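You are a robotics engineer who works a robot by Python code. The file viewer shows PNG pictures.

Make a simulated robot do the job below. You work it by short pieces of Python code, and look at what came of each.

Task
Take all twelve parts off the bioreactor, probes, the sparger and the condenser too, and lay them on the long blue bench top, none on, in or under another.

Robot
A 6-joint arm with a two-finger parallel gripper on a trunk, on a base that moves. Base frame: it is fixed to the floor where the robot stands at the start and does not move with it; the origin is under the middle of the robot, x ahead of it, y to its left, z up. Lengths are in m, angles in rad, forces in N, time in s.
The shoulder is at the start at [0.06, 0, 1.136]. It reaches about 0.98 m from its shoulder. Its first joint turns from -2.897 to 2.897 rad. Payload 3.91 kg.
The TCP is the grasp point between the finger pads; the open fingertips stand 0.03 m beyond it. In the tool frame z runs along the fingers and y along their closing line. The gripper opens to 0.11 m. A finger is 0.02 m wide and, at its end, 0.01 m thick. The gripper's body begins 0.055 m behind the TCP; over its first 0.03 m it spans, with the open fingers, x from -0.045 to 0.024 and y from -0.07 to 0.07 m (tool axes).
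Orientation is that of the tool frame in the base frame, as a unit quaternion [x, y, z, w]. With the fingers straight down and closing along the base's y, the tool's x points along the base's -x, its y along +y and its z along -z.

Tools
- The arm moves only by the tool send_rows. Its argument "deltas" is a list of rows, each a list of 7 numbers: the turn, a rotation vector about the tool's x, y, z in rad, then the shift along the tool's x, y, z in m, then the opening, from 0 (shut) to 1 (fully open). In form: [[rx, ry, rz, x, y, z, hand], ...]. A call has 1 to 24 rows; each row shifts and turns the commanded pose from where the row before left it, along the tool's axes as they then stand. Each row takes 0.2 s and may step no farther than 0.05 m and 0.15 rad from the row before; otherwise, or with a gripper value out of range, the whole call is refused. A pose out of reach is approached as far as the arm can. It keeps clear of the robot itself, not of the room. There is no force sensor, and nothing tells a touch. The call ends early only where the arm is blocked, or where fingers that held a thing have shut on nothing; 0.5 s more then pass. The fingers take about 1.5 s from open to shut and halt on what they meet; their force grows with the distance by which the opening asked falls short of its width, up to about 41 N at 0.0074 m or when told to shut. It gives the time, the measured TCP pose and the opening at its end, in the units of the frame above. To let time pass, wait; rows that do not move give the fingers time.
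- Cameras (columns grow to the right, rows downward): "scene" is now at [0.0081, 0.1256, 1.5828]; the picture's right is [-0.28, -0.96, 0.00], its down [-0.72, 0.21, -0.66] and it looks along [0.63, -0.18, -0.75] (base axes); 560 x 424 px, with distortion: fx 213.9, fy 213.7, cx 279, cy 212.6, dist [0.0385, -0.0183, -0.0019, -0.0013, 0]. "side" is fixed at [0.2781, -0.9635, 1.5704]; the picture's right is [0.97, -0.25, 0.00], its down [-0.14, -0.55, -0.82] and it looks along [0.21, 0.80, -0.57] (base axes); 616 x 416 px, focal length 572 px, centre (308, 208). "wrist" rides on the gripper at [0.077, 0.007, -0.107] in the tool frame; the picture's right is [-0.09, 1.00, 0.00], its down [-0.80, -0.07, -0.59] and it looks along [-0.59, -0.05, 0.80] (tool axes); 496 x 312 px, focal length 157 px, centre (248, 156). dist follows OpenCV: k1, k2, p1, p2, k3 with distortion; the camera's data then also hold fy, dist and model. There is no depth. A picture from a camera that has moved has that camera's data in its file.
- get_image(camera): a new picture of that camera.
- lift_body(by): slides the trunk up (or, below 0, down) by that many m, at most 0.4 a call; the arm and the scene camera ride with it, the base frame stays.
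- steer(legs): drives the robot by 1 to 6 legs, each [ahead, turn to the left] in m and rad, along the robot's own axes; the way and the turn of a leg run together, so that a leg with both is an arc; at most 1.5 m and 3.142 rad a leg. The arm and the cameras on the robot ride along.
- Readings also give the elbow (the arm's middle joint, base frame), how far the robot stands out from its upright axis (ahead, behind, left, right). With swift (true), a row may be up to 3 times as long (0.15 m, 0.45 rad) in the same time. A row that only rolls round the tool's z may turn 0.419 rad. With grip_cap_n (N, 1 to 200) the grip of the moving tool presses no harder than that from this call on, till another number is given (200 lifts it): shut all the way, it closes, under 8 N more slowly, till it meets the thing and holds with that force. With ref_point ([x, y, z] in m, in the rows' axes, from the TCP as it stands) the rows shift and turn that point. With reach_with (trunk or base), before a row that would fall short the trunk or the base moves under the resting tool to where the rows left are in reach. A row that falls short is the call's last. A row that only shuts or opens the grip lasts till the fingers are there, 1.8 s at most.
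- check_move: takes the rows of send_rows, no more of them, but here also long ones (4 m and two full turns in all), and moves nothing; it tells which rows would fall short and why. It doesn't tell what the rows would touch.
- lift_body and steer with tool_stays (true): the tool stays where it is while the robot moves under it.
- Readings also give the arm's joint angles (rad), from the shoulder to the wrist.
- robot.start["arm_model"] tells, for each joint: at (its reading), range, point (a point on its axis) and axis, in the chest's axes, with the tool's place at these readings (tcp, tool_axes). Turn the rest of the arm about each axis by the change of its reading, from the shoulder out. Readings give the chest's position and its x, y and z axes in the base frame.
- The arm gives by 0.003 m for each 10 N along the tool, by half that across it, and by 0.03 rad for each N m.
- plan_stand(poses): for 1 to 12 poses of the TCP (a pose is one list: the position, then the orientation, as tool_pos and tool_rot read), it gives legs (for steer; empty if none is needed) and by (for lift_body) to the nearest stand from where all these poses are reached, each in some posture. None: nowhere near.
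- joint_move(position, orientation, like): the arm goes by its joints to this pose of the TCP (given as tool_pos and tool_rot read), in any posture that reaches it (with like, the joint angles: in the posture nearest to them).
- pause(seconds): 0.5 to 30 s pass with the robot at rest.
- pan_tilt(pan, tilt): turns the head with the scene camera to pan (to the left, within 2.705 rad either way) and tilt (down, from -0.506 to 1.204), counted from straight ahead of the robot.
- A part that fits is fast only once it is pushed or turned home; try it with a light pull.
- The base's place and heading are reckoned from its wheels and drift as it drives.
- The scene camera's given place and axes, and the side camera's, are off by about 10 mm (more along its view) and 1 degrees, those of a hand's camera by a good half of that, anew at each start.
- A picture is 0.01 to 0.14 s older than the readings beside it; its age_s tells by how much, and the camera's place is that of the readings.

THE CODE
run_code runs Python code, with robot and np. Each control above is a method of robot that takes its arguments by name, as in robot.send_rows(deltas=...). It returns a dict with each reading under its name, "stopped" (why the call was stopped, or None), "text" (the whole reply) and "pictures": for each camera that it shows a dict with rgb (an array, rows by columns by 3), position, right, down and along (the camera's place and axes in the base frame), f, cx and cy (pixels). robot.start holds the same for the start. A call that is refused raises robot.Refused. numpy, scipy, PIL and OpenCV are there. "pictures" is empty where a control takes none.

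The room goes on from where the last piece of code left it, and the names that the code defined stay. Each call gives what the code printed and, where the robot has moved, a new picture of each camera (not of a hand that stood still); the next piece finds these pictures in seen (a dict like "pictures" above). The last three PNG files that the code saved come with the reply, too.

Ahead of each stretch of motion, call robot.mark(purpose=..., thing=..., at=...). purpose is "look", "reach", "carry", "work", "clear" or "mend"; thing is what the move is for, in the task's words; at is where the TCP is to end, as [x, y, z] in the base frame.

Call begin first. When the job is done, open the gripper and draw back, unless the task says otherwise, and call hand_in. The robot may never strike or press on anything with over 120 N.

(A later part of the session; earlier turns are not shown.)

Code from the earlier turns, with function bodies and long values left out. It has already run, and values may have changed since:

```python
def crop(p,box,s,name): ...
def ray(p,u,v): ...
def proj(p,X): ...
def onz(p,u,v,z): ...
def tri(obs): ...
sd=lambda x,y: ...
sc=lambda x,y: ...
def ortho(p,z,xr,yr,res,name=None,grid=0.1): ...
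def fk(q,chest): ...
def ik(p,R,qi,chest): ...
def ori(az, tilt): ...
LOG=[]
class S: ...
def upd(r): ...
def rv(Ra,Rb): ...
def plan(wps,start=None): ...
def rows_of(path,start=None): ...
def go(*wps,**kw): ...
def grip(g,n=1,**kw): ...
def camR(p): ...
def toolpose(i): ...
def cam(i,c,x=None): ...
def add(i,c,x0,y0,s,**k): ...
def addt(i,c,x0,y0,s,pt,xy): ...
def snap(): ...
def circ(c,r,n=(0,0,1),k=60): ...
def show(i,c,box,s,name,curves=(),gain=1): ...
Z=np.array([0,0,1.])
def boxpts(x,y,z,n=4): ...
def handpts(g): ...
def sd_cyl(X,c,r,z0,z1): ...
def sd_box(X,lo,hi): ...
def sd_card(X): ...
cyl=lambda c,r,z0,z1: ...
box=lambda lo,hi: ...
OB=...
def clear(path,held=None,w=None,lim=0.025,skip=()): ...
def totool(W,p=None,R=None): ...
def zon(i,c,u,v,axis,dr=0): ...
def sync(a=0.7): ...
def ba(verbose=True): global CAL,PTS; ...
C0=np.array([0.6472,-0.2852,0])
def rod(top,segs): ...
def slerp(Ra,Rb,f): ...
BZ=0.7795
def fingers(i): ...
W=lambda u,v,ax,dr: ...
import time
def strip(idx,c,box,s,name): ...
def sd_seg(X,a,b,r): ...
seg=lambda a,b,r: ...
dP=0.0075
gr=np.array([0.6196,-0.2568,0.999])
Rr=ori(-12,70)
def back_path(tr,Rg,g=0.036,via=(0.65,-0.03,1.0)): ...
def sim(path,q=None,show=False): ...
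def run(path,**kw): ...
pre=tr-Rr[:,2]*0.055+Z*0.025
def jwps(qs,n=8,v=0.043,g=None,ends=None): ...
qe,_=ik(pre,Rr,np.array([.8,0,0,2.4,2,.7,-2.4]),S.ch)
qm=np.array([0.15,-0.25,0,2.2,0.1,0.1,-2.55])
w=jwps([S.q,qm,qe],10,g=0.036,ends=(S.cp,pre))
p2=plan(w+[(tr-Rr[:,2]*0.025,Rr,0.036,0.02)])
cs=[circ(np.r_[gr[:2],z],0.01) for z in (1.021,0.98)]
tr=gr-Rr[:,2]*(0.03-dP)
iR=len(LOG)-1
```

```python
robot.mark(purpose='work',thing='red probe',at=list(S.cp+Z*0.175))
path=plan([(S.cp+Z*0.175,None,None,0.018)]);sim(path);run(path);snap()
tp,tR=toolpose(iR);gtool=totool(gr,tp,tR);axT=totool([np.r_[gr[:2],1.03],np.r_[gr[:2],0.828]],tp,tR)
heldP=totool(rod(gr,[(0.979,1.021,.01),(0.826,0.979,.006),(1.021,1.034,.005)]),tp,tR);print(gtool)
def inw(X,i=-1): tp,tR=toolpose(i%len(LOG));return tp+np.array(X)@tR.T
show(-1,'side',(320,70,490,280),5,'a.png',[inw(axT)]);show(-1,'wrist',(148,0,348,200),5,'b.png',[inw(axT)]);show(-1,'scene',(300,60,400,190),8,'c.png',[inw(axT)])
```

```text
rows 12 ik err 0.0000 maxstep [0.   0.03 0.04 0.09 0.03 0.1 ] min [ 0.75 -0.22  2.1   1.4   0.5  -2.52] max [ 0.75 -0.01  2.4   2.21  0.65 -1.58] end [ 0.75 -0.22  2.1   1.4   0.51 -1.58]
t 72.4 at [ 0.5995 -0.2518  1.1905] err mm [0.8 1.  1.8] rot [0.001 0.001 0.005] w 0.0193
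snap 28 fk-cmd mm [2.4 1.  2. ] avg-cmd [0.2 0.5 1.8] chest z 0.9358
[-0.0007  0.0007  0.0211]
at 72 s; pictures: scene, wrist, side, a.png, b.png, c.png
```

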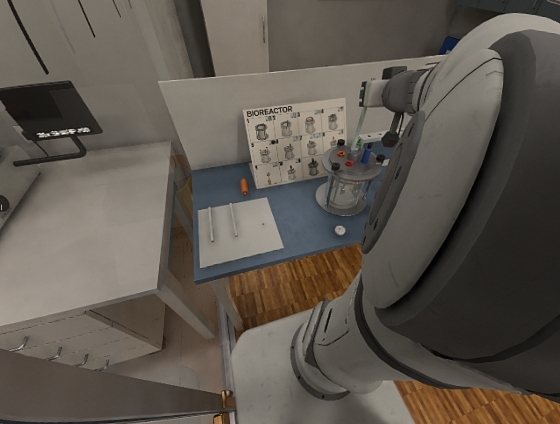

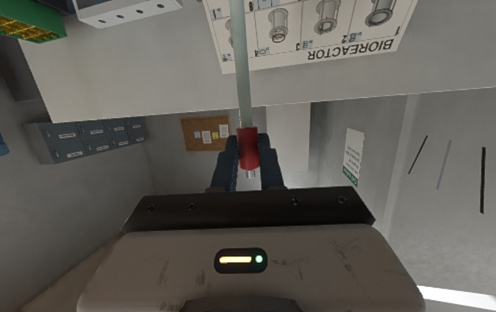

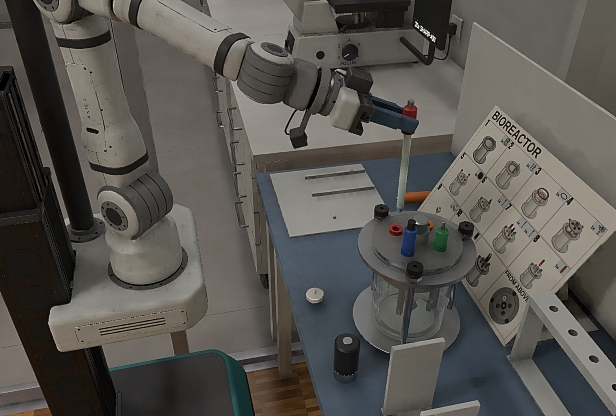

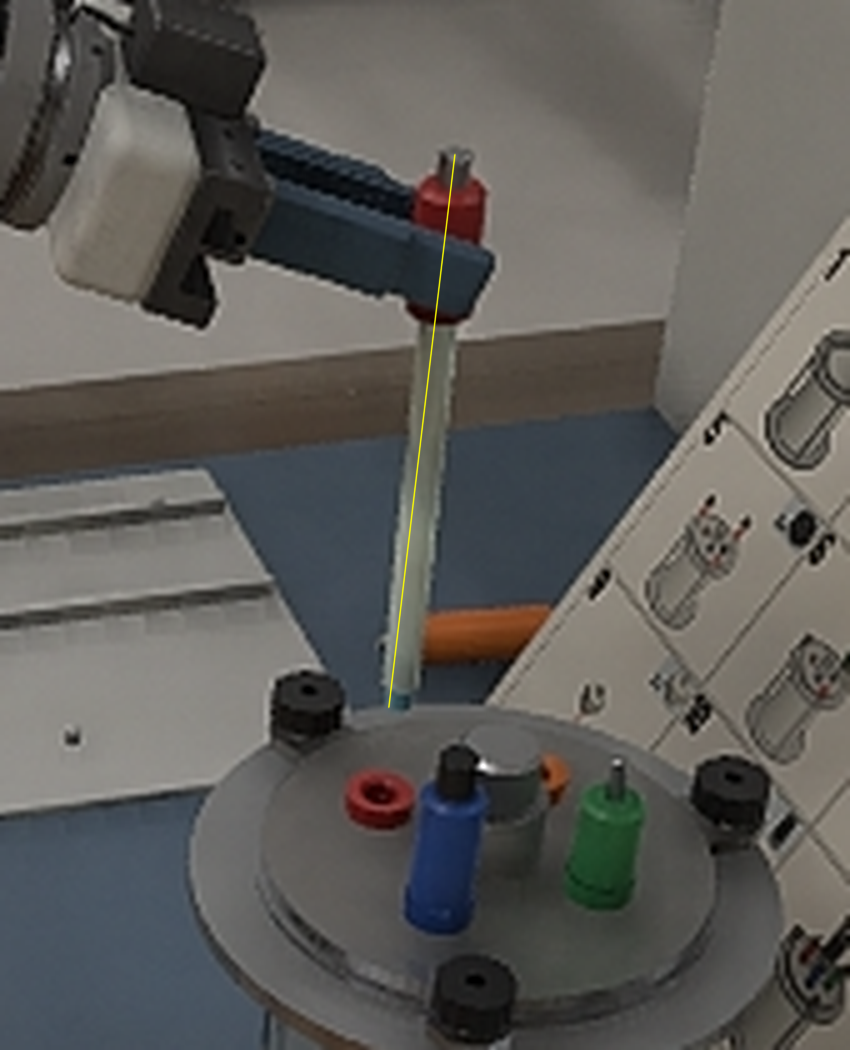

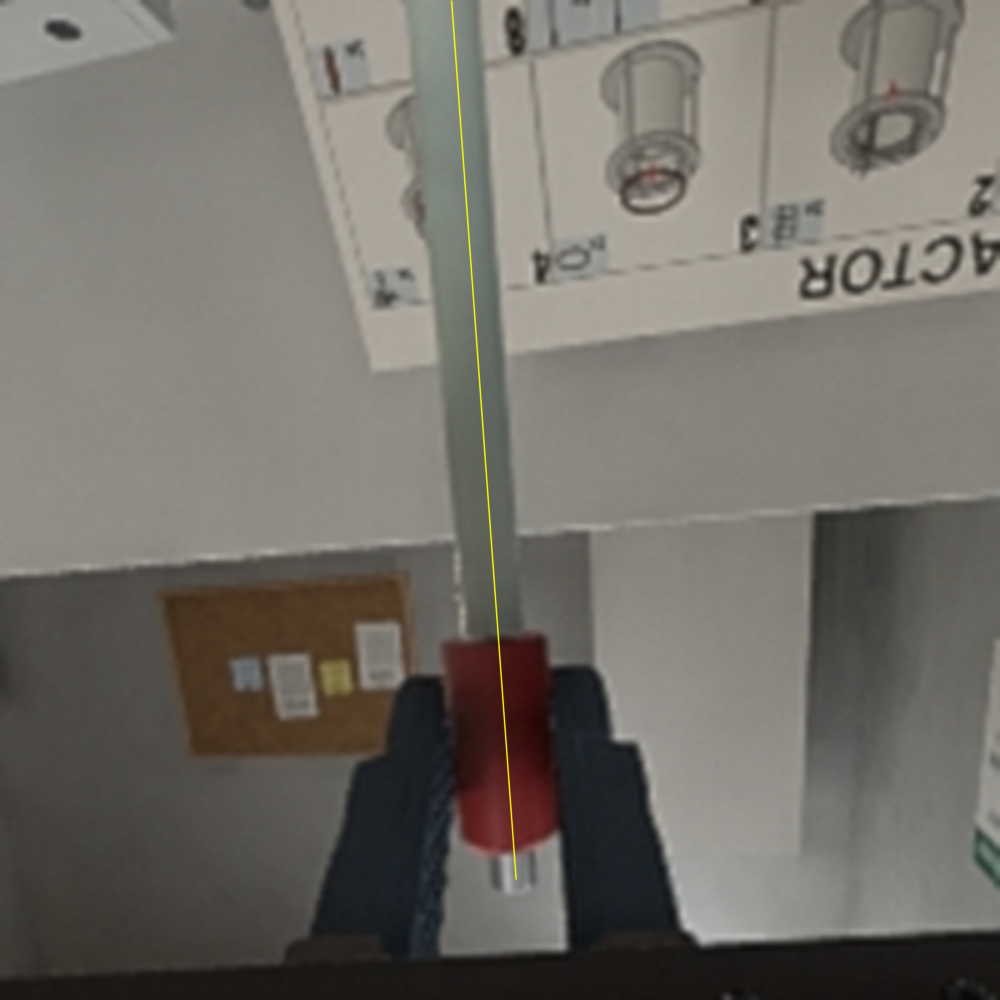

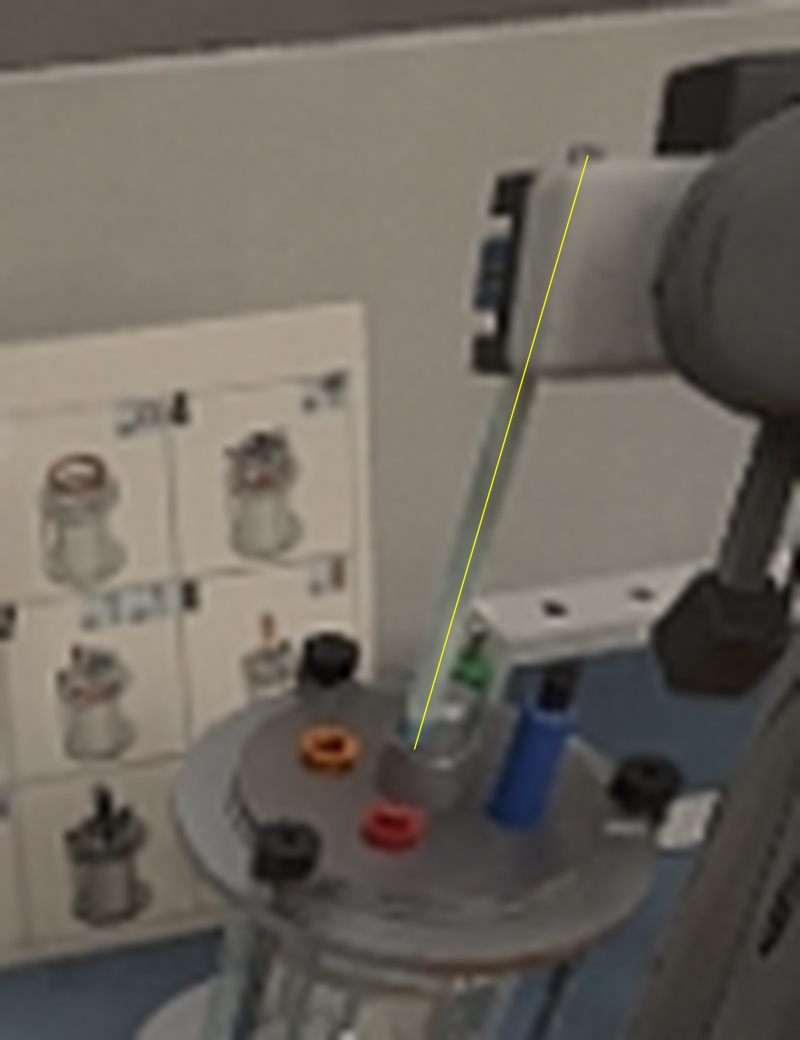

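```python
sync();OB.pop('red');OB['flange']=cyl(C0,.102,.945,.962);OB['plate']=cyl(C0,.079,.96,.979)
RM=slerp(ori(0,70),ori(174,-20),0.5)
def carry_path(gd,tilt,held,first):
    RD=ori(174,tilt);td=np.array(gd)-RD@gtool
    td[2]=BZ+0.0005+0.03*np.cos(np.radians(tilt))+0.01*abs(np.sin(np.radians(tilt)))
    p=plan([(first,slerp(S.cR,RM,0.3),None,0.04,0.05),(np.array([0.68,0.03,1.13]),RM,None,0.043,0.08),(td+[-0.025,0.012,0.15],RD,None,0.043,0.06),(td+Z*0.015,RD,None,0.03)]);sim(p);clear(p,held,0.02,lim=0.035);return p,td,RD
p3,td,RD=carry_path((0.797,0.125,0),-19.5,heldP,S.cp+[0,0.09,0.015]);print(td,td+axT@RD.T)
```

```text
rows 31 ik err 0.0000 maxstep [0.07 0.05 0.03 0.1  0.06 0.09] min [-0.26 -0.29  1.67 -0.23  0.52 -2.65] max [ 0.75  0.61  2.11  1.39  0.78 -1.59] end [-0.24  0.61  1.7  -0.23  0.52 -2.62]
near: held-card 8mm@20, fing-bench 16mm@30, held-bench 17mm@30, fing-condenser 20mm@30, held-boss 20mm@0, held-mat 24mm@30, held-rails 26mm@30, held-wall 30mm@30, held-condenser 32mm@30, held-plate 32mm@0
[0.7907 0.1263 0.8116] [[0.7662 0.1282 0.7918]
 [0.9671 0.1072 0.7894]]
at 72 s; pictures: none, as the robot has not moved
```

```python
def clear(path,held=None,w=None,lim=0.025,skip=()):
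    best={};fine=[]
    for a,b in zip(path[:-1],path[1:]): fine+=[a,((a[0]+b[0])/2,slerp(a[1],b[1],.5),a[2])]
    for k,(p,R,g) in enumerate(fine+path[-1:]):
        H=handpts(max(g,w or 0))
        if held is not None: H['held']=held
        for a,X in H.items():
            W=p+X@R.T
            for n,f in OB.items():
                if n in skip: continue
                d=f(W).min()
                if d<best.get((a,n),(lim,))[0]: best[a,n]=(round(float(d),4),k//2)
    print('near:',', '.join('%s-%s %.0fmm@%d'%(a,n,d*1000,k) for (a,n),(d,k) in sorted(best.items(),key=lambda t:t[1])))
    S.clr=min([lim]+[v[0] for v in best.values()]);return S.clr
def carry_path(gd,tilt,held,first):
    RD=ori(174,tilt);td=np.array(gd)-RD@gtool
    td[2]=BZ+0.0005+0.03*np.cos(np.radians(tilt))+0.01*abs(np.sin(np.radians(tilt)))
    p=plan([(first,slerp(S.cR,RM,0.3),None,0.04,0.05),(np.array([0.66,0.09,1.12]),RM,None,0.043,0.08),(np.array([0.75,max(td[1],0.15),0.96]),RD,None,0.043,0.06),(td+Z*0.015,RD,None,0.03)]);sim(p);clear(p,held,0.02,lim=0.04);return p,td,RD
p3,td,RD=carry_path((0.797,0.125,0),-19.5,heldP,S.cp+[0,0.09,0.015]);assert S.clr>0.014
robot.mark(purpose='carry',thing='red probe',at=list(td));run(p3);snap()
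show(-1,'wrist',(0,0,496,220),3.2,'a.png',[inw(axT)]);show(-1,'side',(370,130,490,220),10,'b.png',[inw(axT)]);show(-1,'scene',(180,120,300,230),9,'c.png')
```

```text
rows 31 ik err 0.0000 maxstep [0.09 0.05 0.03 0.09 0.05 0.08] min [-0.28 -0.3   1.7  -0.23  0.52 -2.62] max [ 0.75  0.61  2.14  1.39  0.76 -1.59] end [-0.24  0.61  1.7  -0.23  0.52 -2.62]
near: fing-bench 16mm@30, held-bench 17mm@30, fing-condenser 20mm@30, held-boss 20mm@0, held-mat 24mm@30, held-rails 26mm@30, held-wall 30mm@30, held-condenser 32mm@30, held-plate 32mm@0, held-nutL 36mm@2, held-card 36mm@19
t 80.0 at [0.7919 0.1271 0.8259] err mm [ 1.2  0.8 -0.7] rot [ 0.002 -0.002 -0.001] w 0.0193
snap 29 fk-cmd mm [ 2.6  1.4 -0. ] avg-cmd [ 1.2  1.3 -0.3] chest z 0.9358
at 80 s; pictures: scene, wrist, side, a.png, b.png, c.png
```

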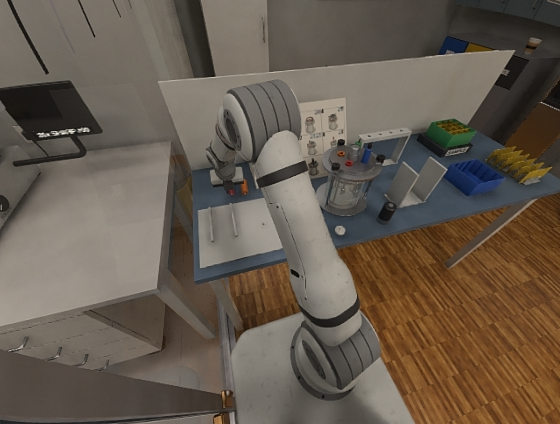

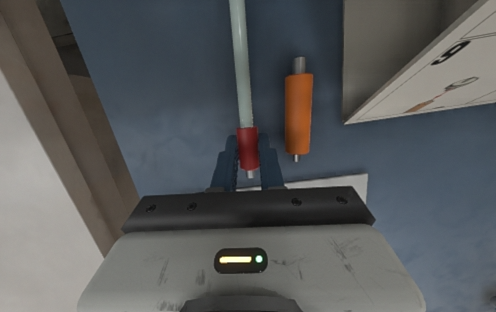

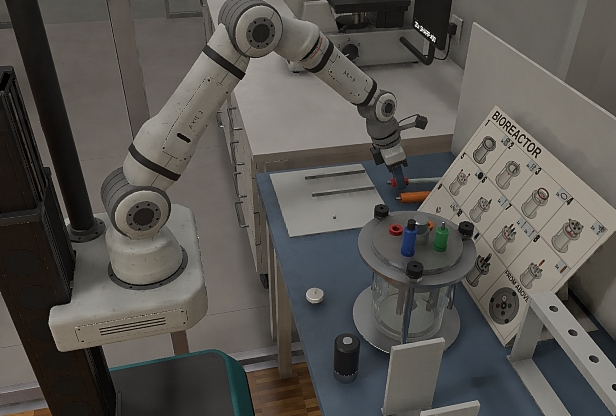

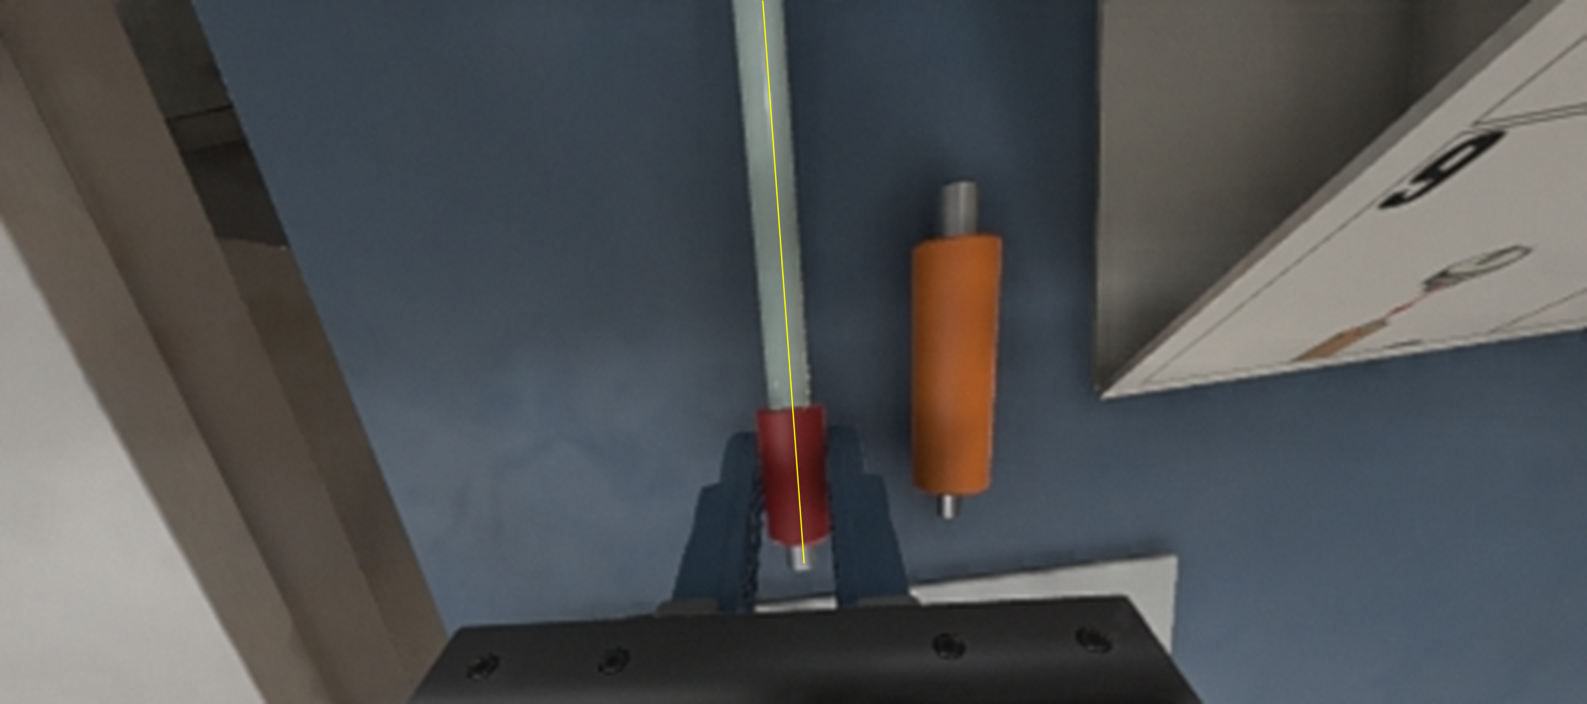

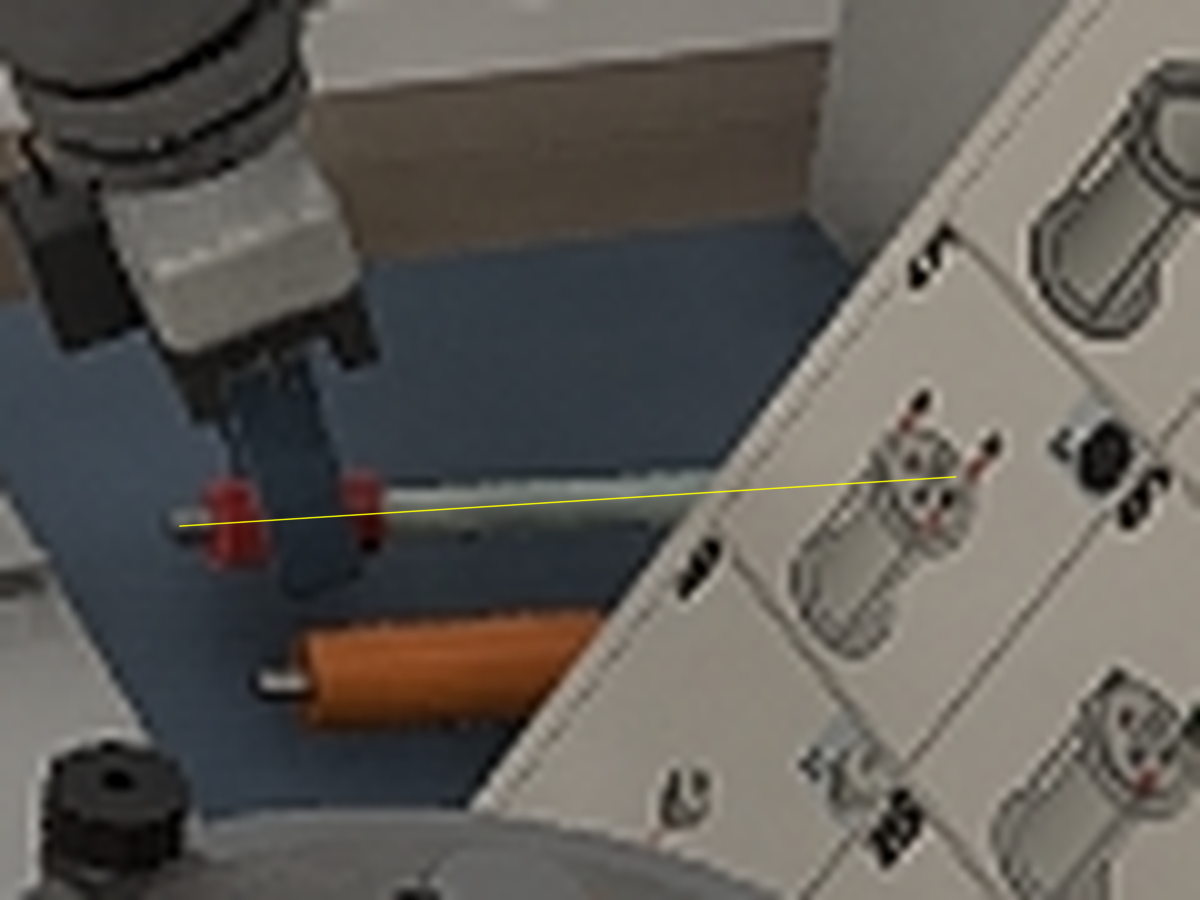

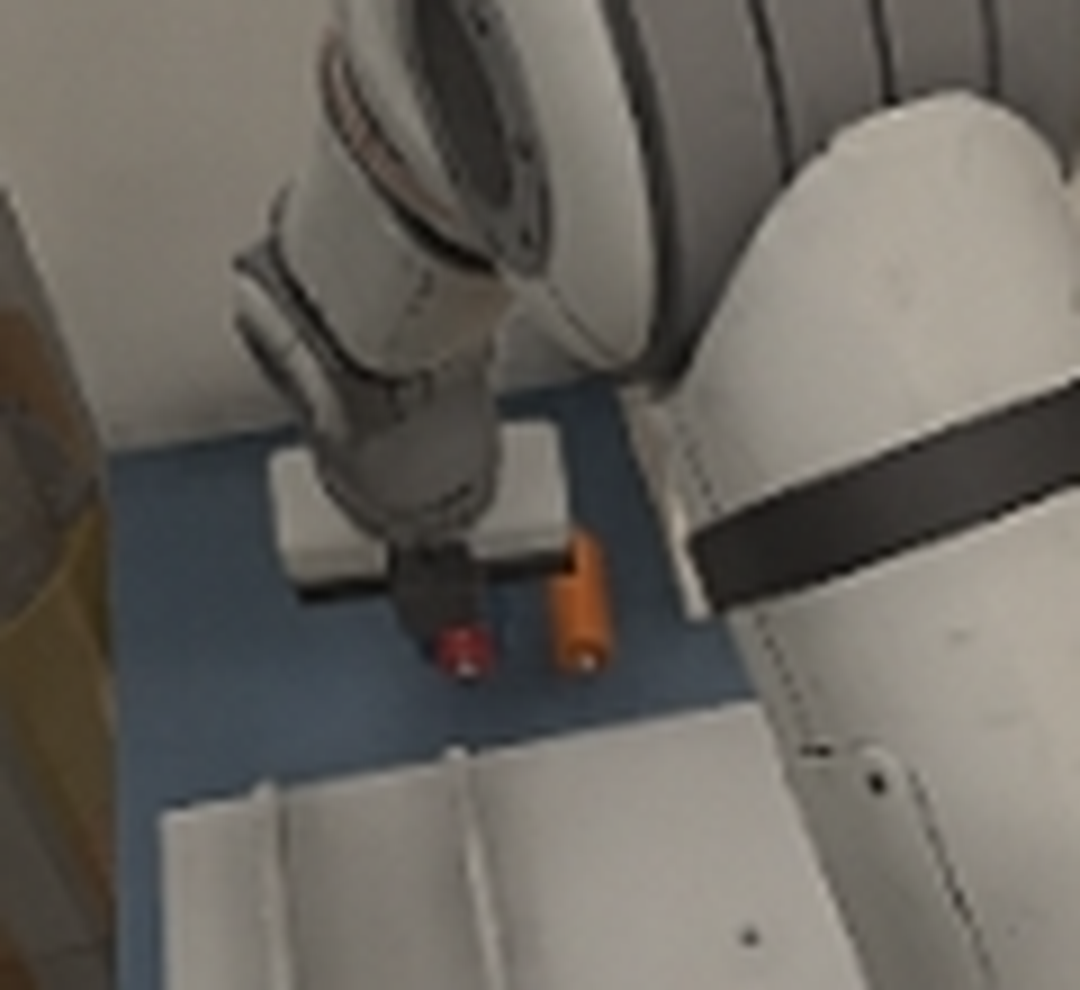

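```python
def lay(td,thing,w):
    sync(0.9);robot.mark(purpose='carry',thing=thing,at=list(td))
    go((td,None,None,0.005));snap()
    robot.mark(purpose='clear',thing=thing,at=list(S.cp))
    run([(S.cp,S.cR,g) for g in (w+0.004,w+0.004,w+0.004,w+0.014)]);snap()
    time.sleep(1.5);snap();strip([-3,-2,-1],'wrist',(198,0,298,200),5,'a.png')
lay(td+[0,-0.004,-0.0005],'red probe',0.0195)
OB['redprobe']=seg((0.766,0.124,BZ+.01),(0.967,0.103,BZ+.006),.01)
```

```text
t 81.0 at [0.7894 0.1203 0.8117] err mm [-1.3 -2.   0.6] rot [ 0.001 -0.002  0.   ] w 0.0193
snap 30 fk-cmd mm [ 0.3 -0.4  0.8] avg-cmd [-1.1 -1.4  0.7] chest z 0.9358
t 82.3 at [0.7893 0.1202 0.8118] err mm [-1.4 -2.1  0.7] rot [ 0.003 -0.002  0.   ] w 0.0333
snap 31 fk-cmd mm [ 0.5 -1.4  0.8] avg-cmd [-1.2 -1.4  0.8] chest z 0.9358
snap 32 fk-cmd mm [ 0.5 -1.4  0.8] avg-cmd [-1.2 -1.4  0.8] chest z 0.9358
at 82 s; pictures: scene, wrist, side, a.png
```

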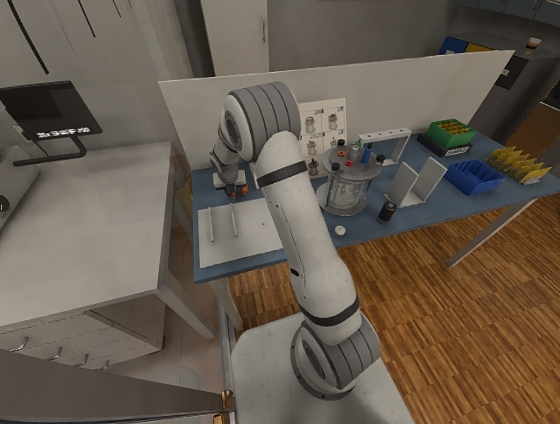

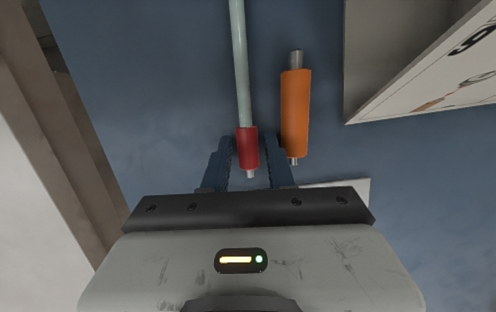

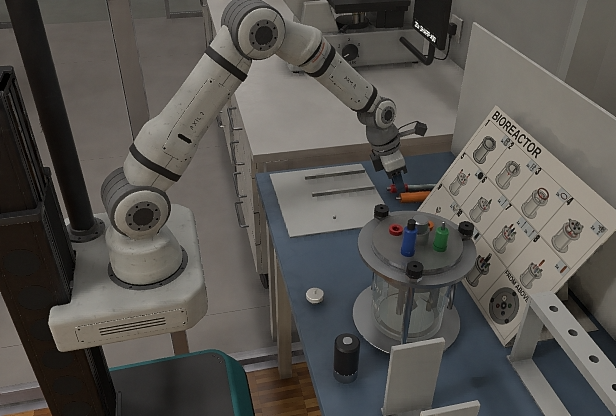

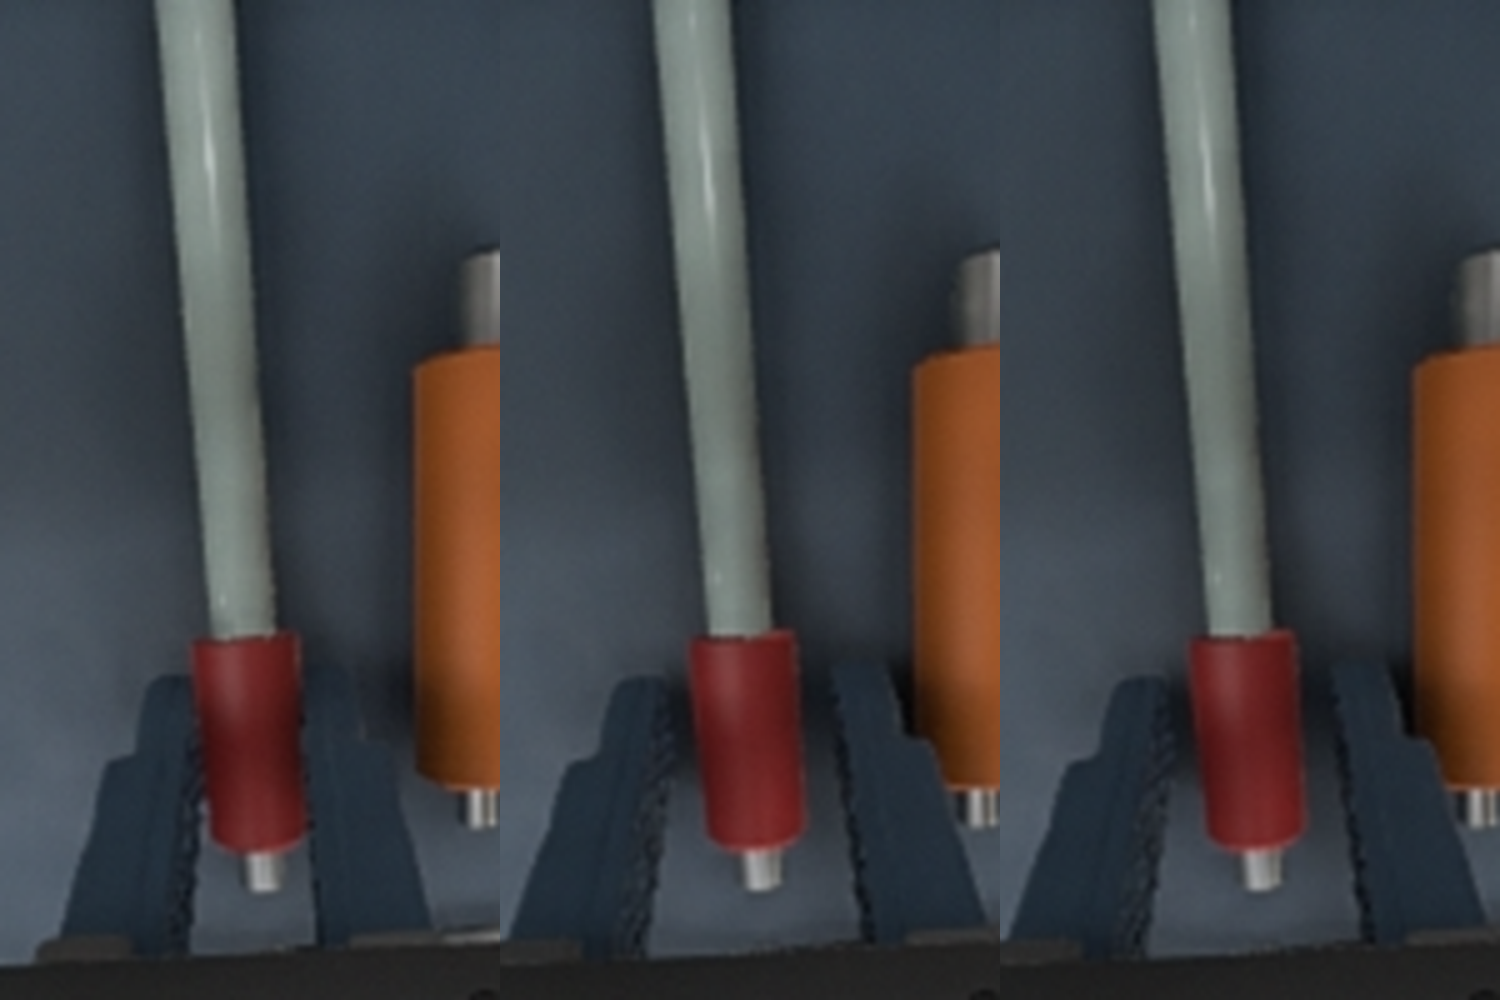

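```python
sync()
def back_path(tr,Rg,g=0.036,via=(0.66,-0.02,1.0)):
    p1=plan([(S.cp+[-0.012,0.001,0.05],None,None,0.03)])
    p2=plan([(np.array(via),slerp(RM,S.cR,0.2),None,0.045,0.1),(tr-Rg[:,2]*0.07+Z*0.03,Rg,g,0.045,0.03),(tr-Rg[:,2]*0.025,Rg,g,0.02)],start=p1[-1]);Q=sim(p1+p2);clear(p1);clear(p2);return p1,p2
Rb=ori(15,70);gb=np.array([0.618,-0.3136,0.9995]);tb=gb-Rb[:,2]*(0.03-dP)
clear([(tb,Rb,0.032)]);p1,p2=back_path(tb,Rb);assert S.clr>0.008 and S.ikerr<0.001
robot.mark(purpose='clear',thing='red probe',at=list(p1[-1][0]));run(p1)
robot.mark(purpose='reach',thing='blue probe',at=list(tb));run(p2);snap()
cs=[circ(np.r_[gb[:2],z],0.01) for z in (1.021,0.98)]
show(-1,'wrist',(98,0,398,200),5,'a.png',cs);show(-1,'side',(340,160,470,280),8,'b.png',cs+fingers(-1))
```

```text
near: fing-blue 5mm@0, fing-plate 8mm@0, fing-boss 9mm@0, fing-nutR 9mm@0, fing-postR 21mm@0
rows 31 ik err 0.0000 maxstep [0.1  0.06 0.06 0.16 0.07 0.11] min [-0.24  0.03  1.72 -0.23  0.49 -2.93] max [ 1.14  0.62  2.18  1.47  1.24 -2.19] end [ 1.06  0.25  2.08  1.47  1.16 -2.27]
near: fing-bench 6mm@0, fing-redprobe 7mm@0, fing-condenser 8mm@0
near: fing-blue 11mm@25, fing-nutR 11mm@25, fing-plate 17mm@25, fing-nutL 22mm@15, fing-postR 24mm@25
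t 83.6 at [0.779  0.1216 0.861 ] err mm [ 1.1 -0.7 -0.6] rot [-0.002 -0.001 -0.   ] w 0.0336
t 89.9 at [ 0.5742 -0.3263  1.0144] err mm [-0.7 -1.1 -1.3] rot [-0.001  0.004  0.002] w 0.0364
snap 33 fk-cmd mm [ 1.6 -0.4  0. ] avg-cmd [-0.9 -0.9 -1. ] chest z 0.9358
at 90 s; pictures: scene, wrist, side, a.png, b.png
```

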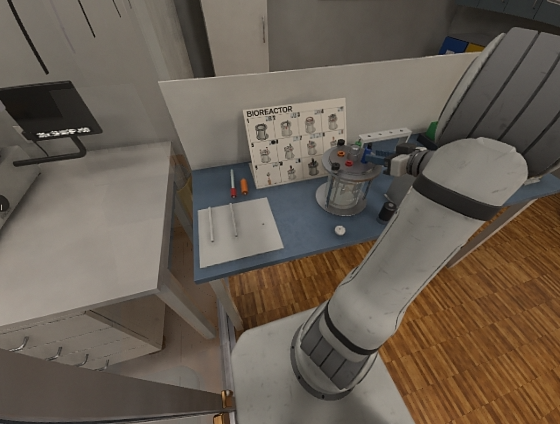

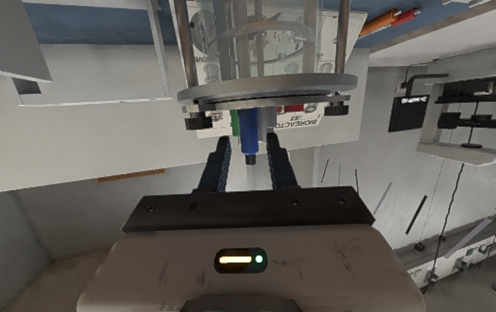

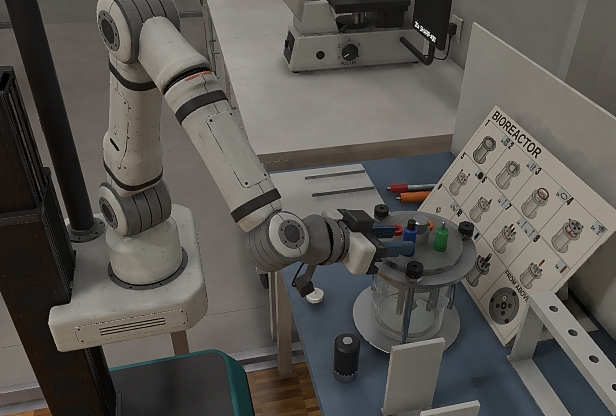

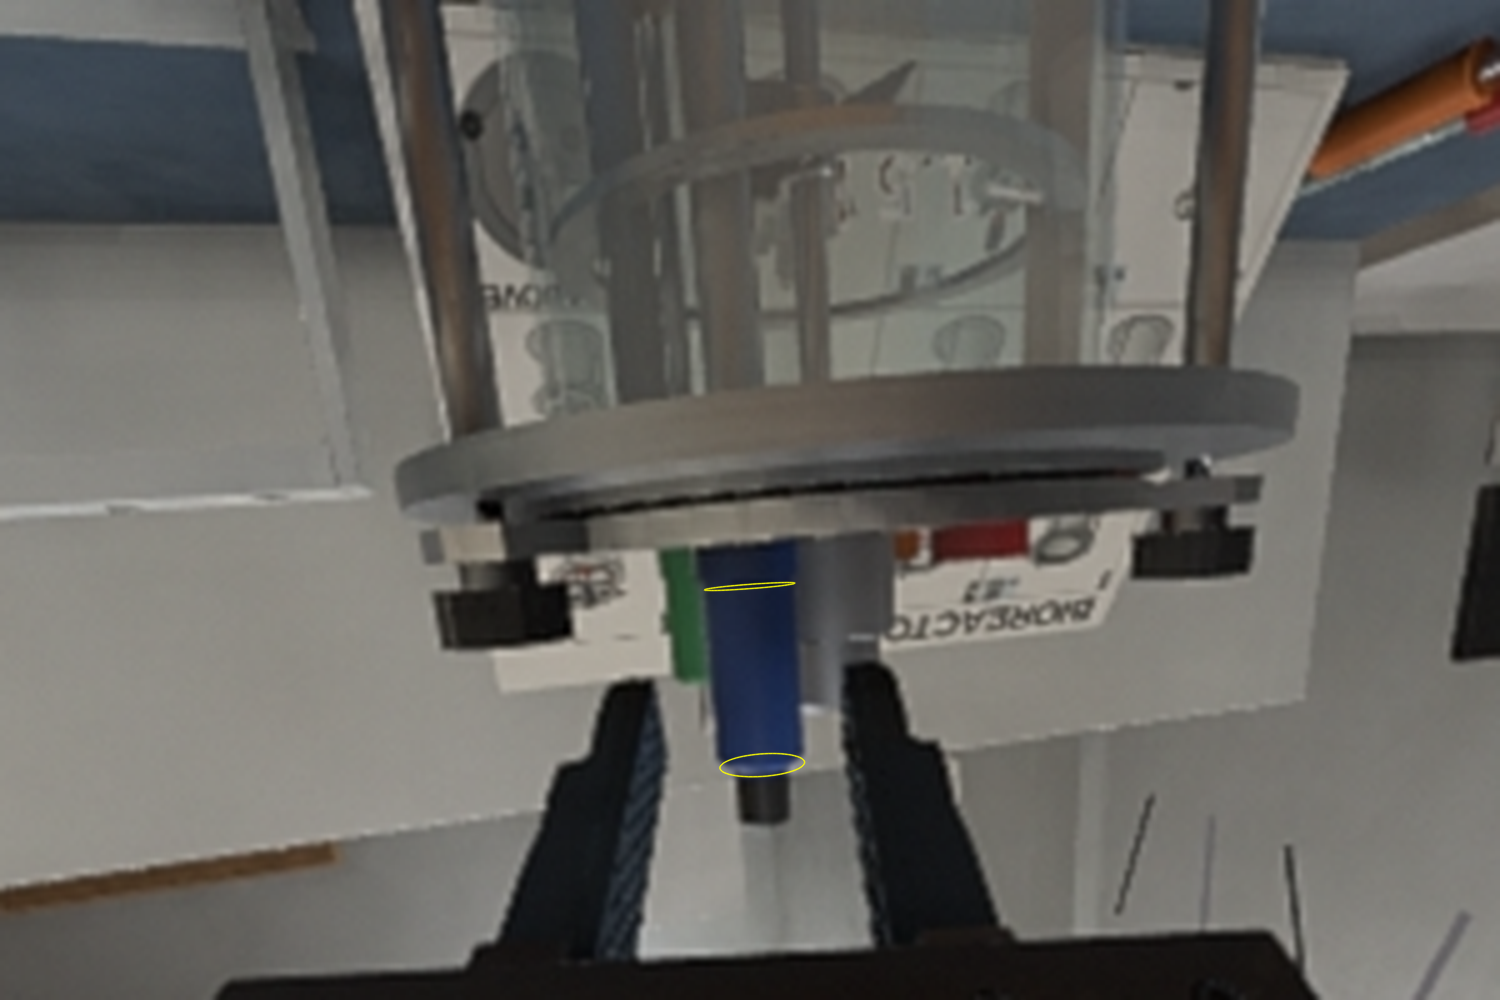

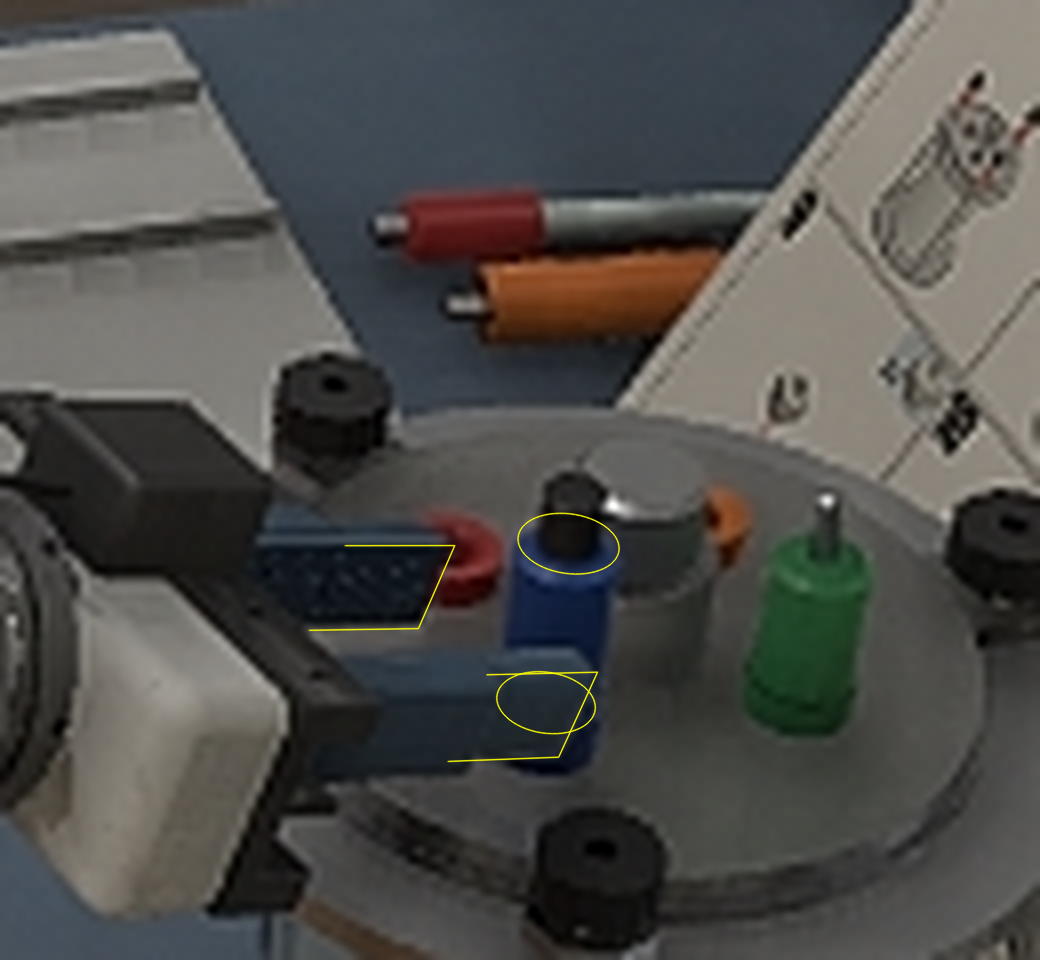

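```python
sync(0.5)
robot.mark(purpose='reach',thing='blue probe',at=list(tb))
go((tb,Rb,0.032,0.01));grip(0,grip_cap_n=30);snap();iR=len(LOG)-1
robot.mark(purpose='work',thing='blue probe',at=list(S.cp+Z*0.007))
go((S.cp+Z*0.007,None,None,0.003));snap()
strip([-2,-1],'wrist',(173,40,323,200),5,'a.png');strip([-2,-1],'side',(360,190,460,290),7,'b.png')
```

```text
t 91.1 at [ 0.5989 -0.3187  1.0088] err mm [1.3 0.4 1.6] rot [-0.001  0.004  0.002] w 0.0334
t 92.3 at [ 0.5991 -0.3191  1.0085] err mm [ 1.5 -0.   1.3] rot [-0.001  0.004  0.002] w 0.02
snap 34 fk-cmd mm [2.6 0.8 0.9] avg-cmd [1.4 0.3 0.9] chest z 0.9358
t 93.3 at [ 0.5994 -0.3176  1.0136] err mm [ 1.8  1.5 -0.6] rot [-0.003  0.006  0.001] w 0.02
snap 35 fk-cmd mm [ 2.9  1.3 -0.5] avg-cmd [ 1.4  0.9 -1.3] chest z 0.9357
at 93 s; pictures: scene, wrist, side, a.png, b.png
```

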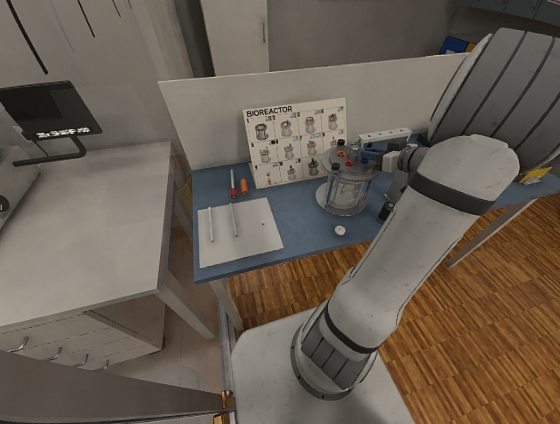

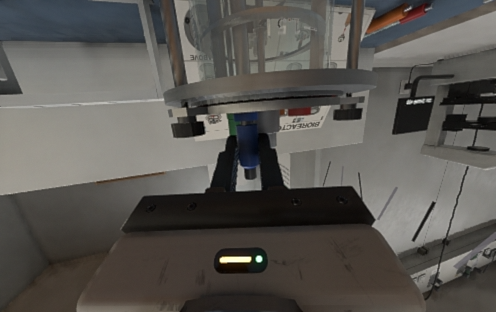

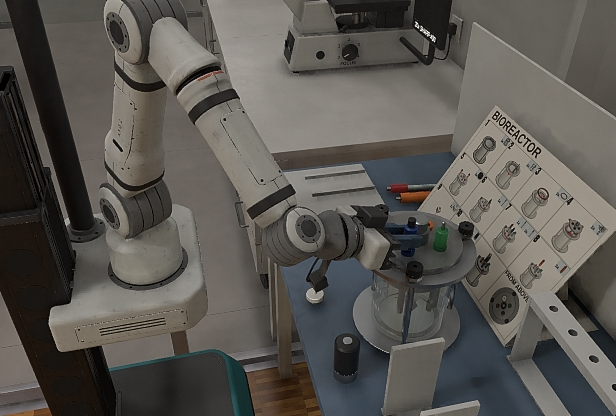

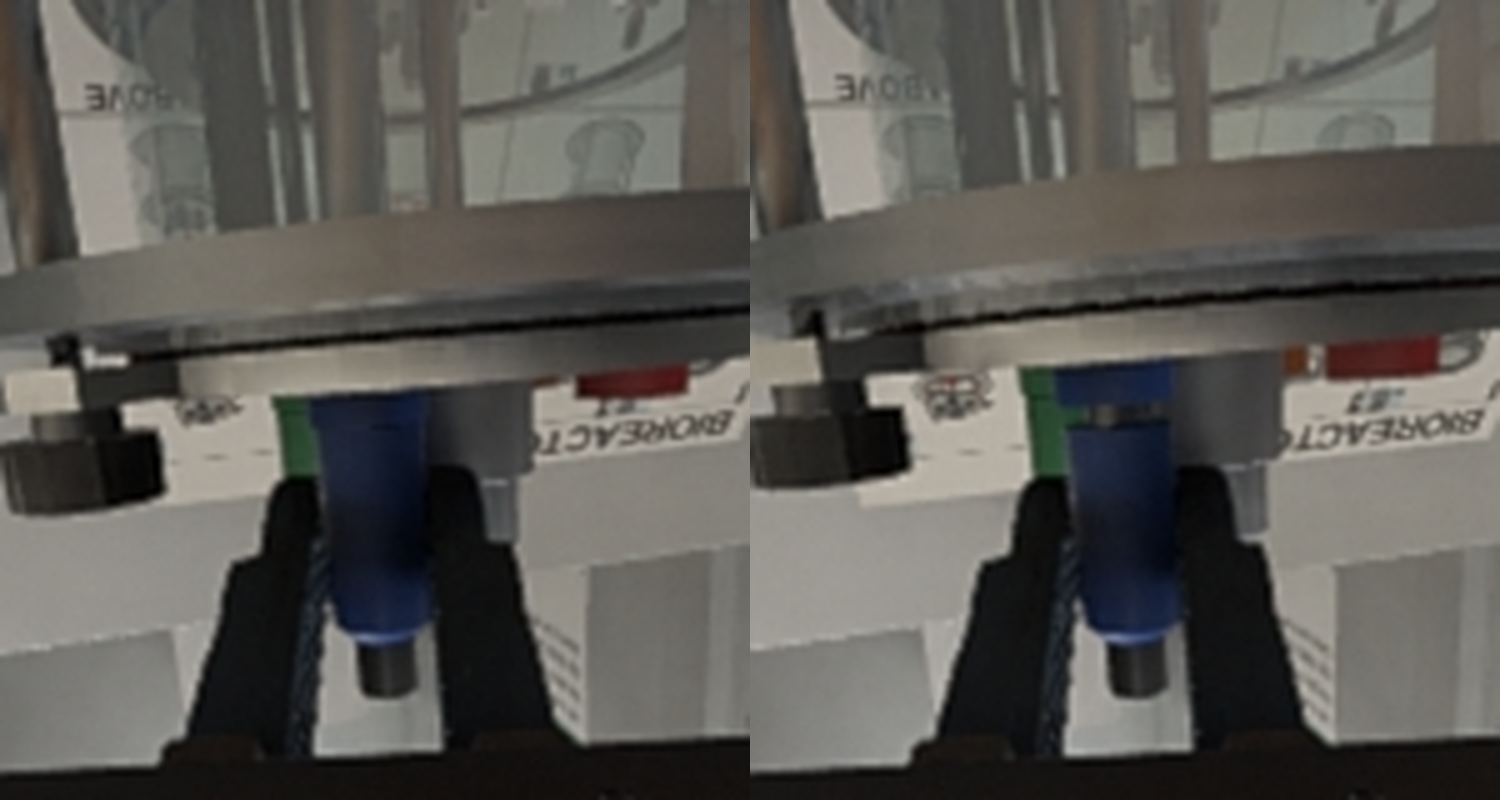

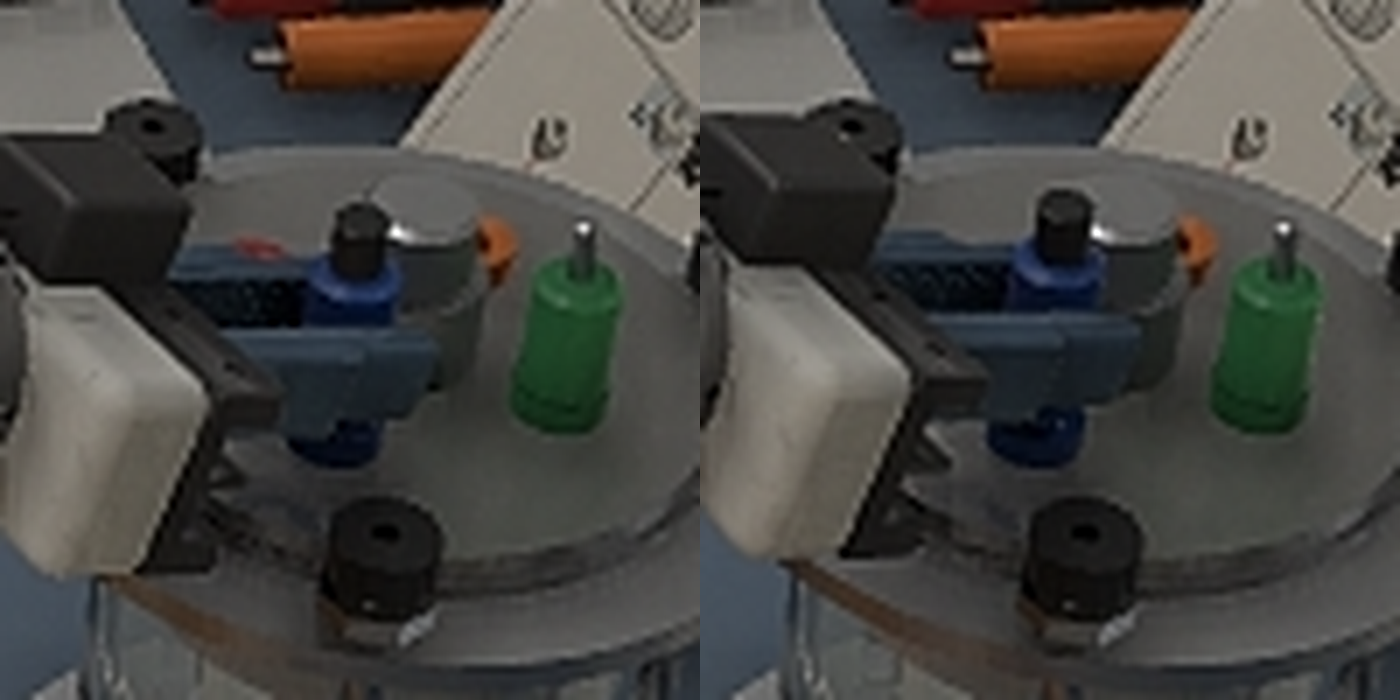

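```python
robot.mark(purpose='work',thing='blue probe',at=list(S.cp+Z*0.19))
go((S.cp+Z*0.19,None,None,0.018));snap()
tp,tR=toolpose(iR);gtool=totool(gb,tp,tR);axT=totool([np.r_[gb[:2],1.034],np.r_[gb[:2],0.828]],tp,tR)
heldP=totool(rod(gb,[(0.979,1.021,.01),(0.826,0.979,.006),(1.021,1.035,.006)]),tp,tR);print(gtool)
show(-1,'side',(320,70,490,280),5,'a.png',[inw(axT)])
sync();OB.pop('blue')
p3,td,RD=carry_path((0.80,0.166,0),-19.5,heldP,S.cp+[0,0.12,0.015]);print(td,td+axT@RD.T)
```

```text
t 96.3 at [ 0.5976 -0.3194  1.2039] err mm [ 0.  -0.3 -0.3] rot [-0.004 -0.001 -0.   ] w 0.02
snap 36 fk-cmd mm [1.9 0.1 0.9] avg-cmd [-0.5 -0.3 -0.1] chest z 0.9358
[0.0012 0.0001 0.0215]
rows 30 ik err 0.0000 maxstep [0.13 0.06 0.05 0.09 0.09 0.07] min [-0.32 -0.2   1.66 -0.26  0.55 -2.57] max [ 1.01  0.63  2.04  1.29  1.21 -1.74] end [-0.31  0.63  1.66 -0.26  0.55 -2.53]
near: fing-bench 16mm@29, fing-redprobe 16mm@29, held-boss 16mm@1, held-bench 17mm@29, held-rails 23mm@29, held-mat 26mm@29, held-wall 27mm@29, held-redprobe 29mm@29
[0.7917 0.1669 0.8116] [[0.7657 0.1696 0.7922]
 [0.9705 0.148  0.7898]]
at 96 s; pictures: scene, wrist, side, a.png
```

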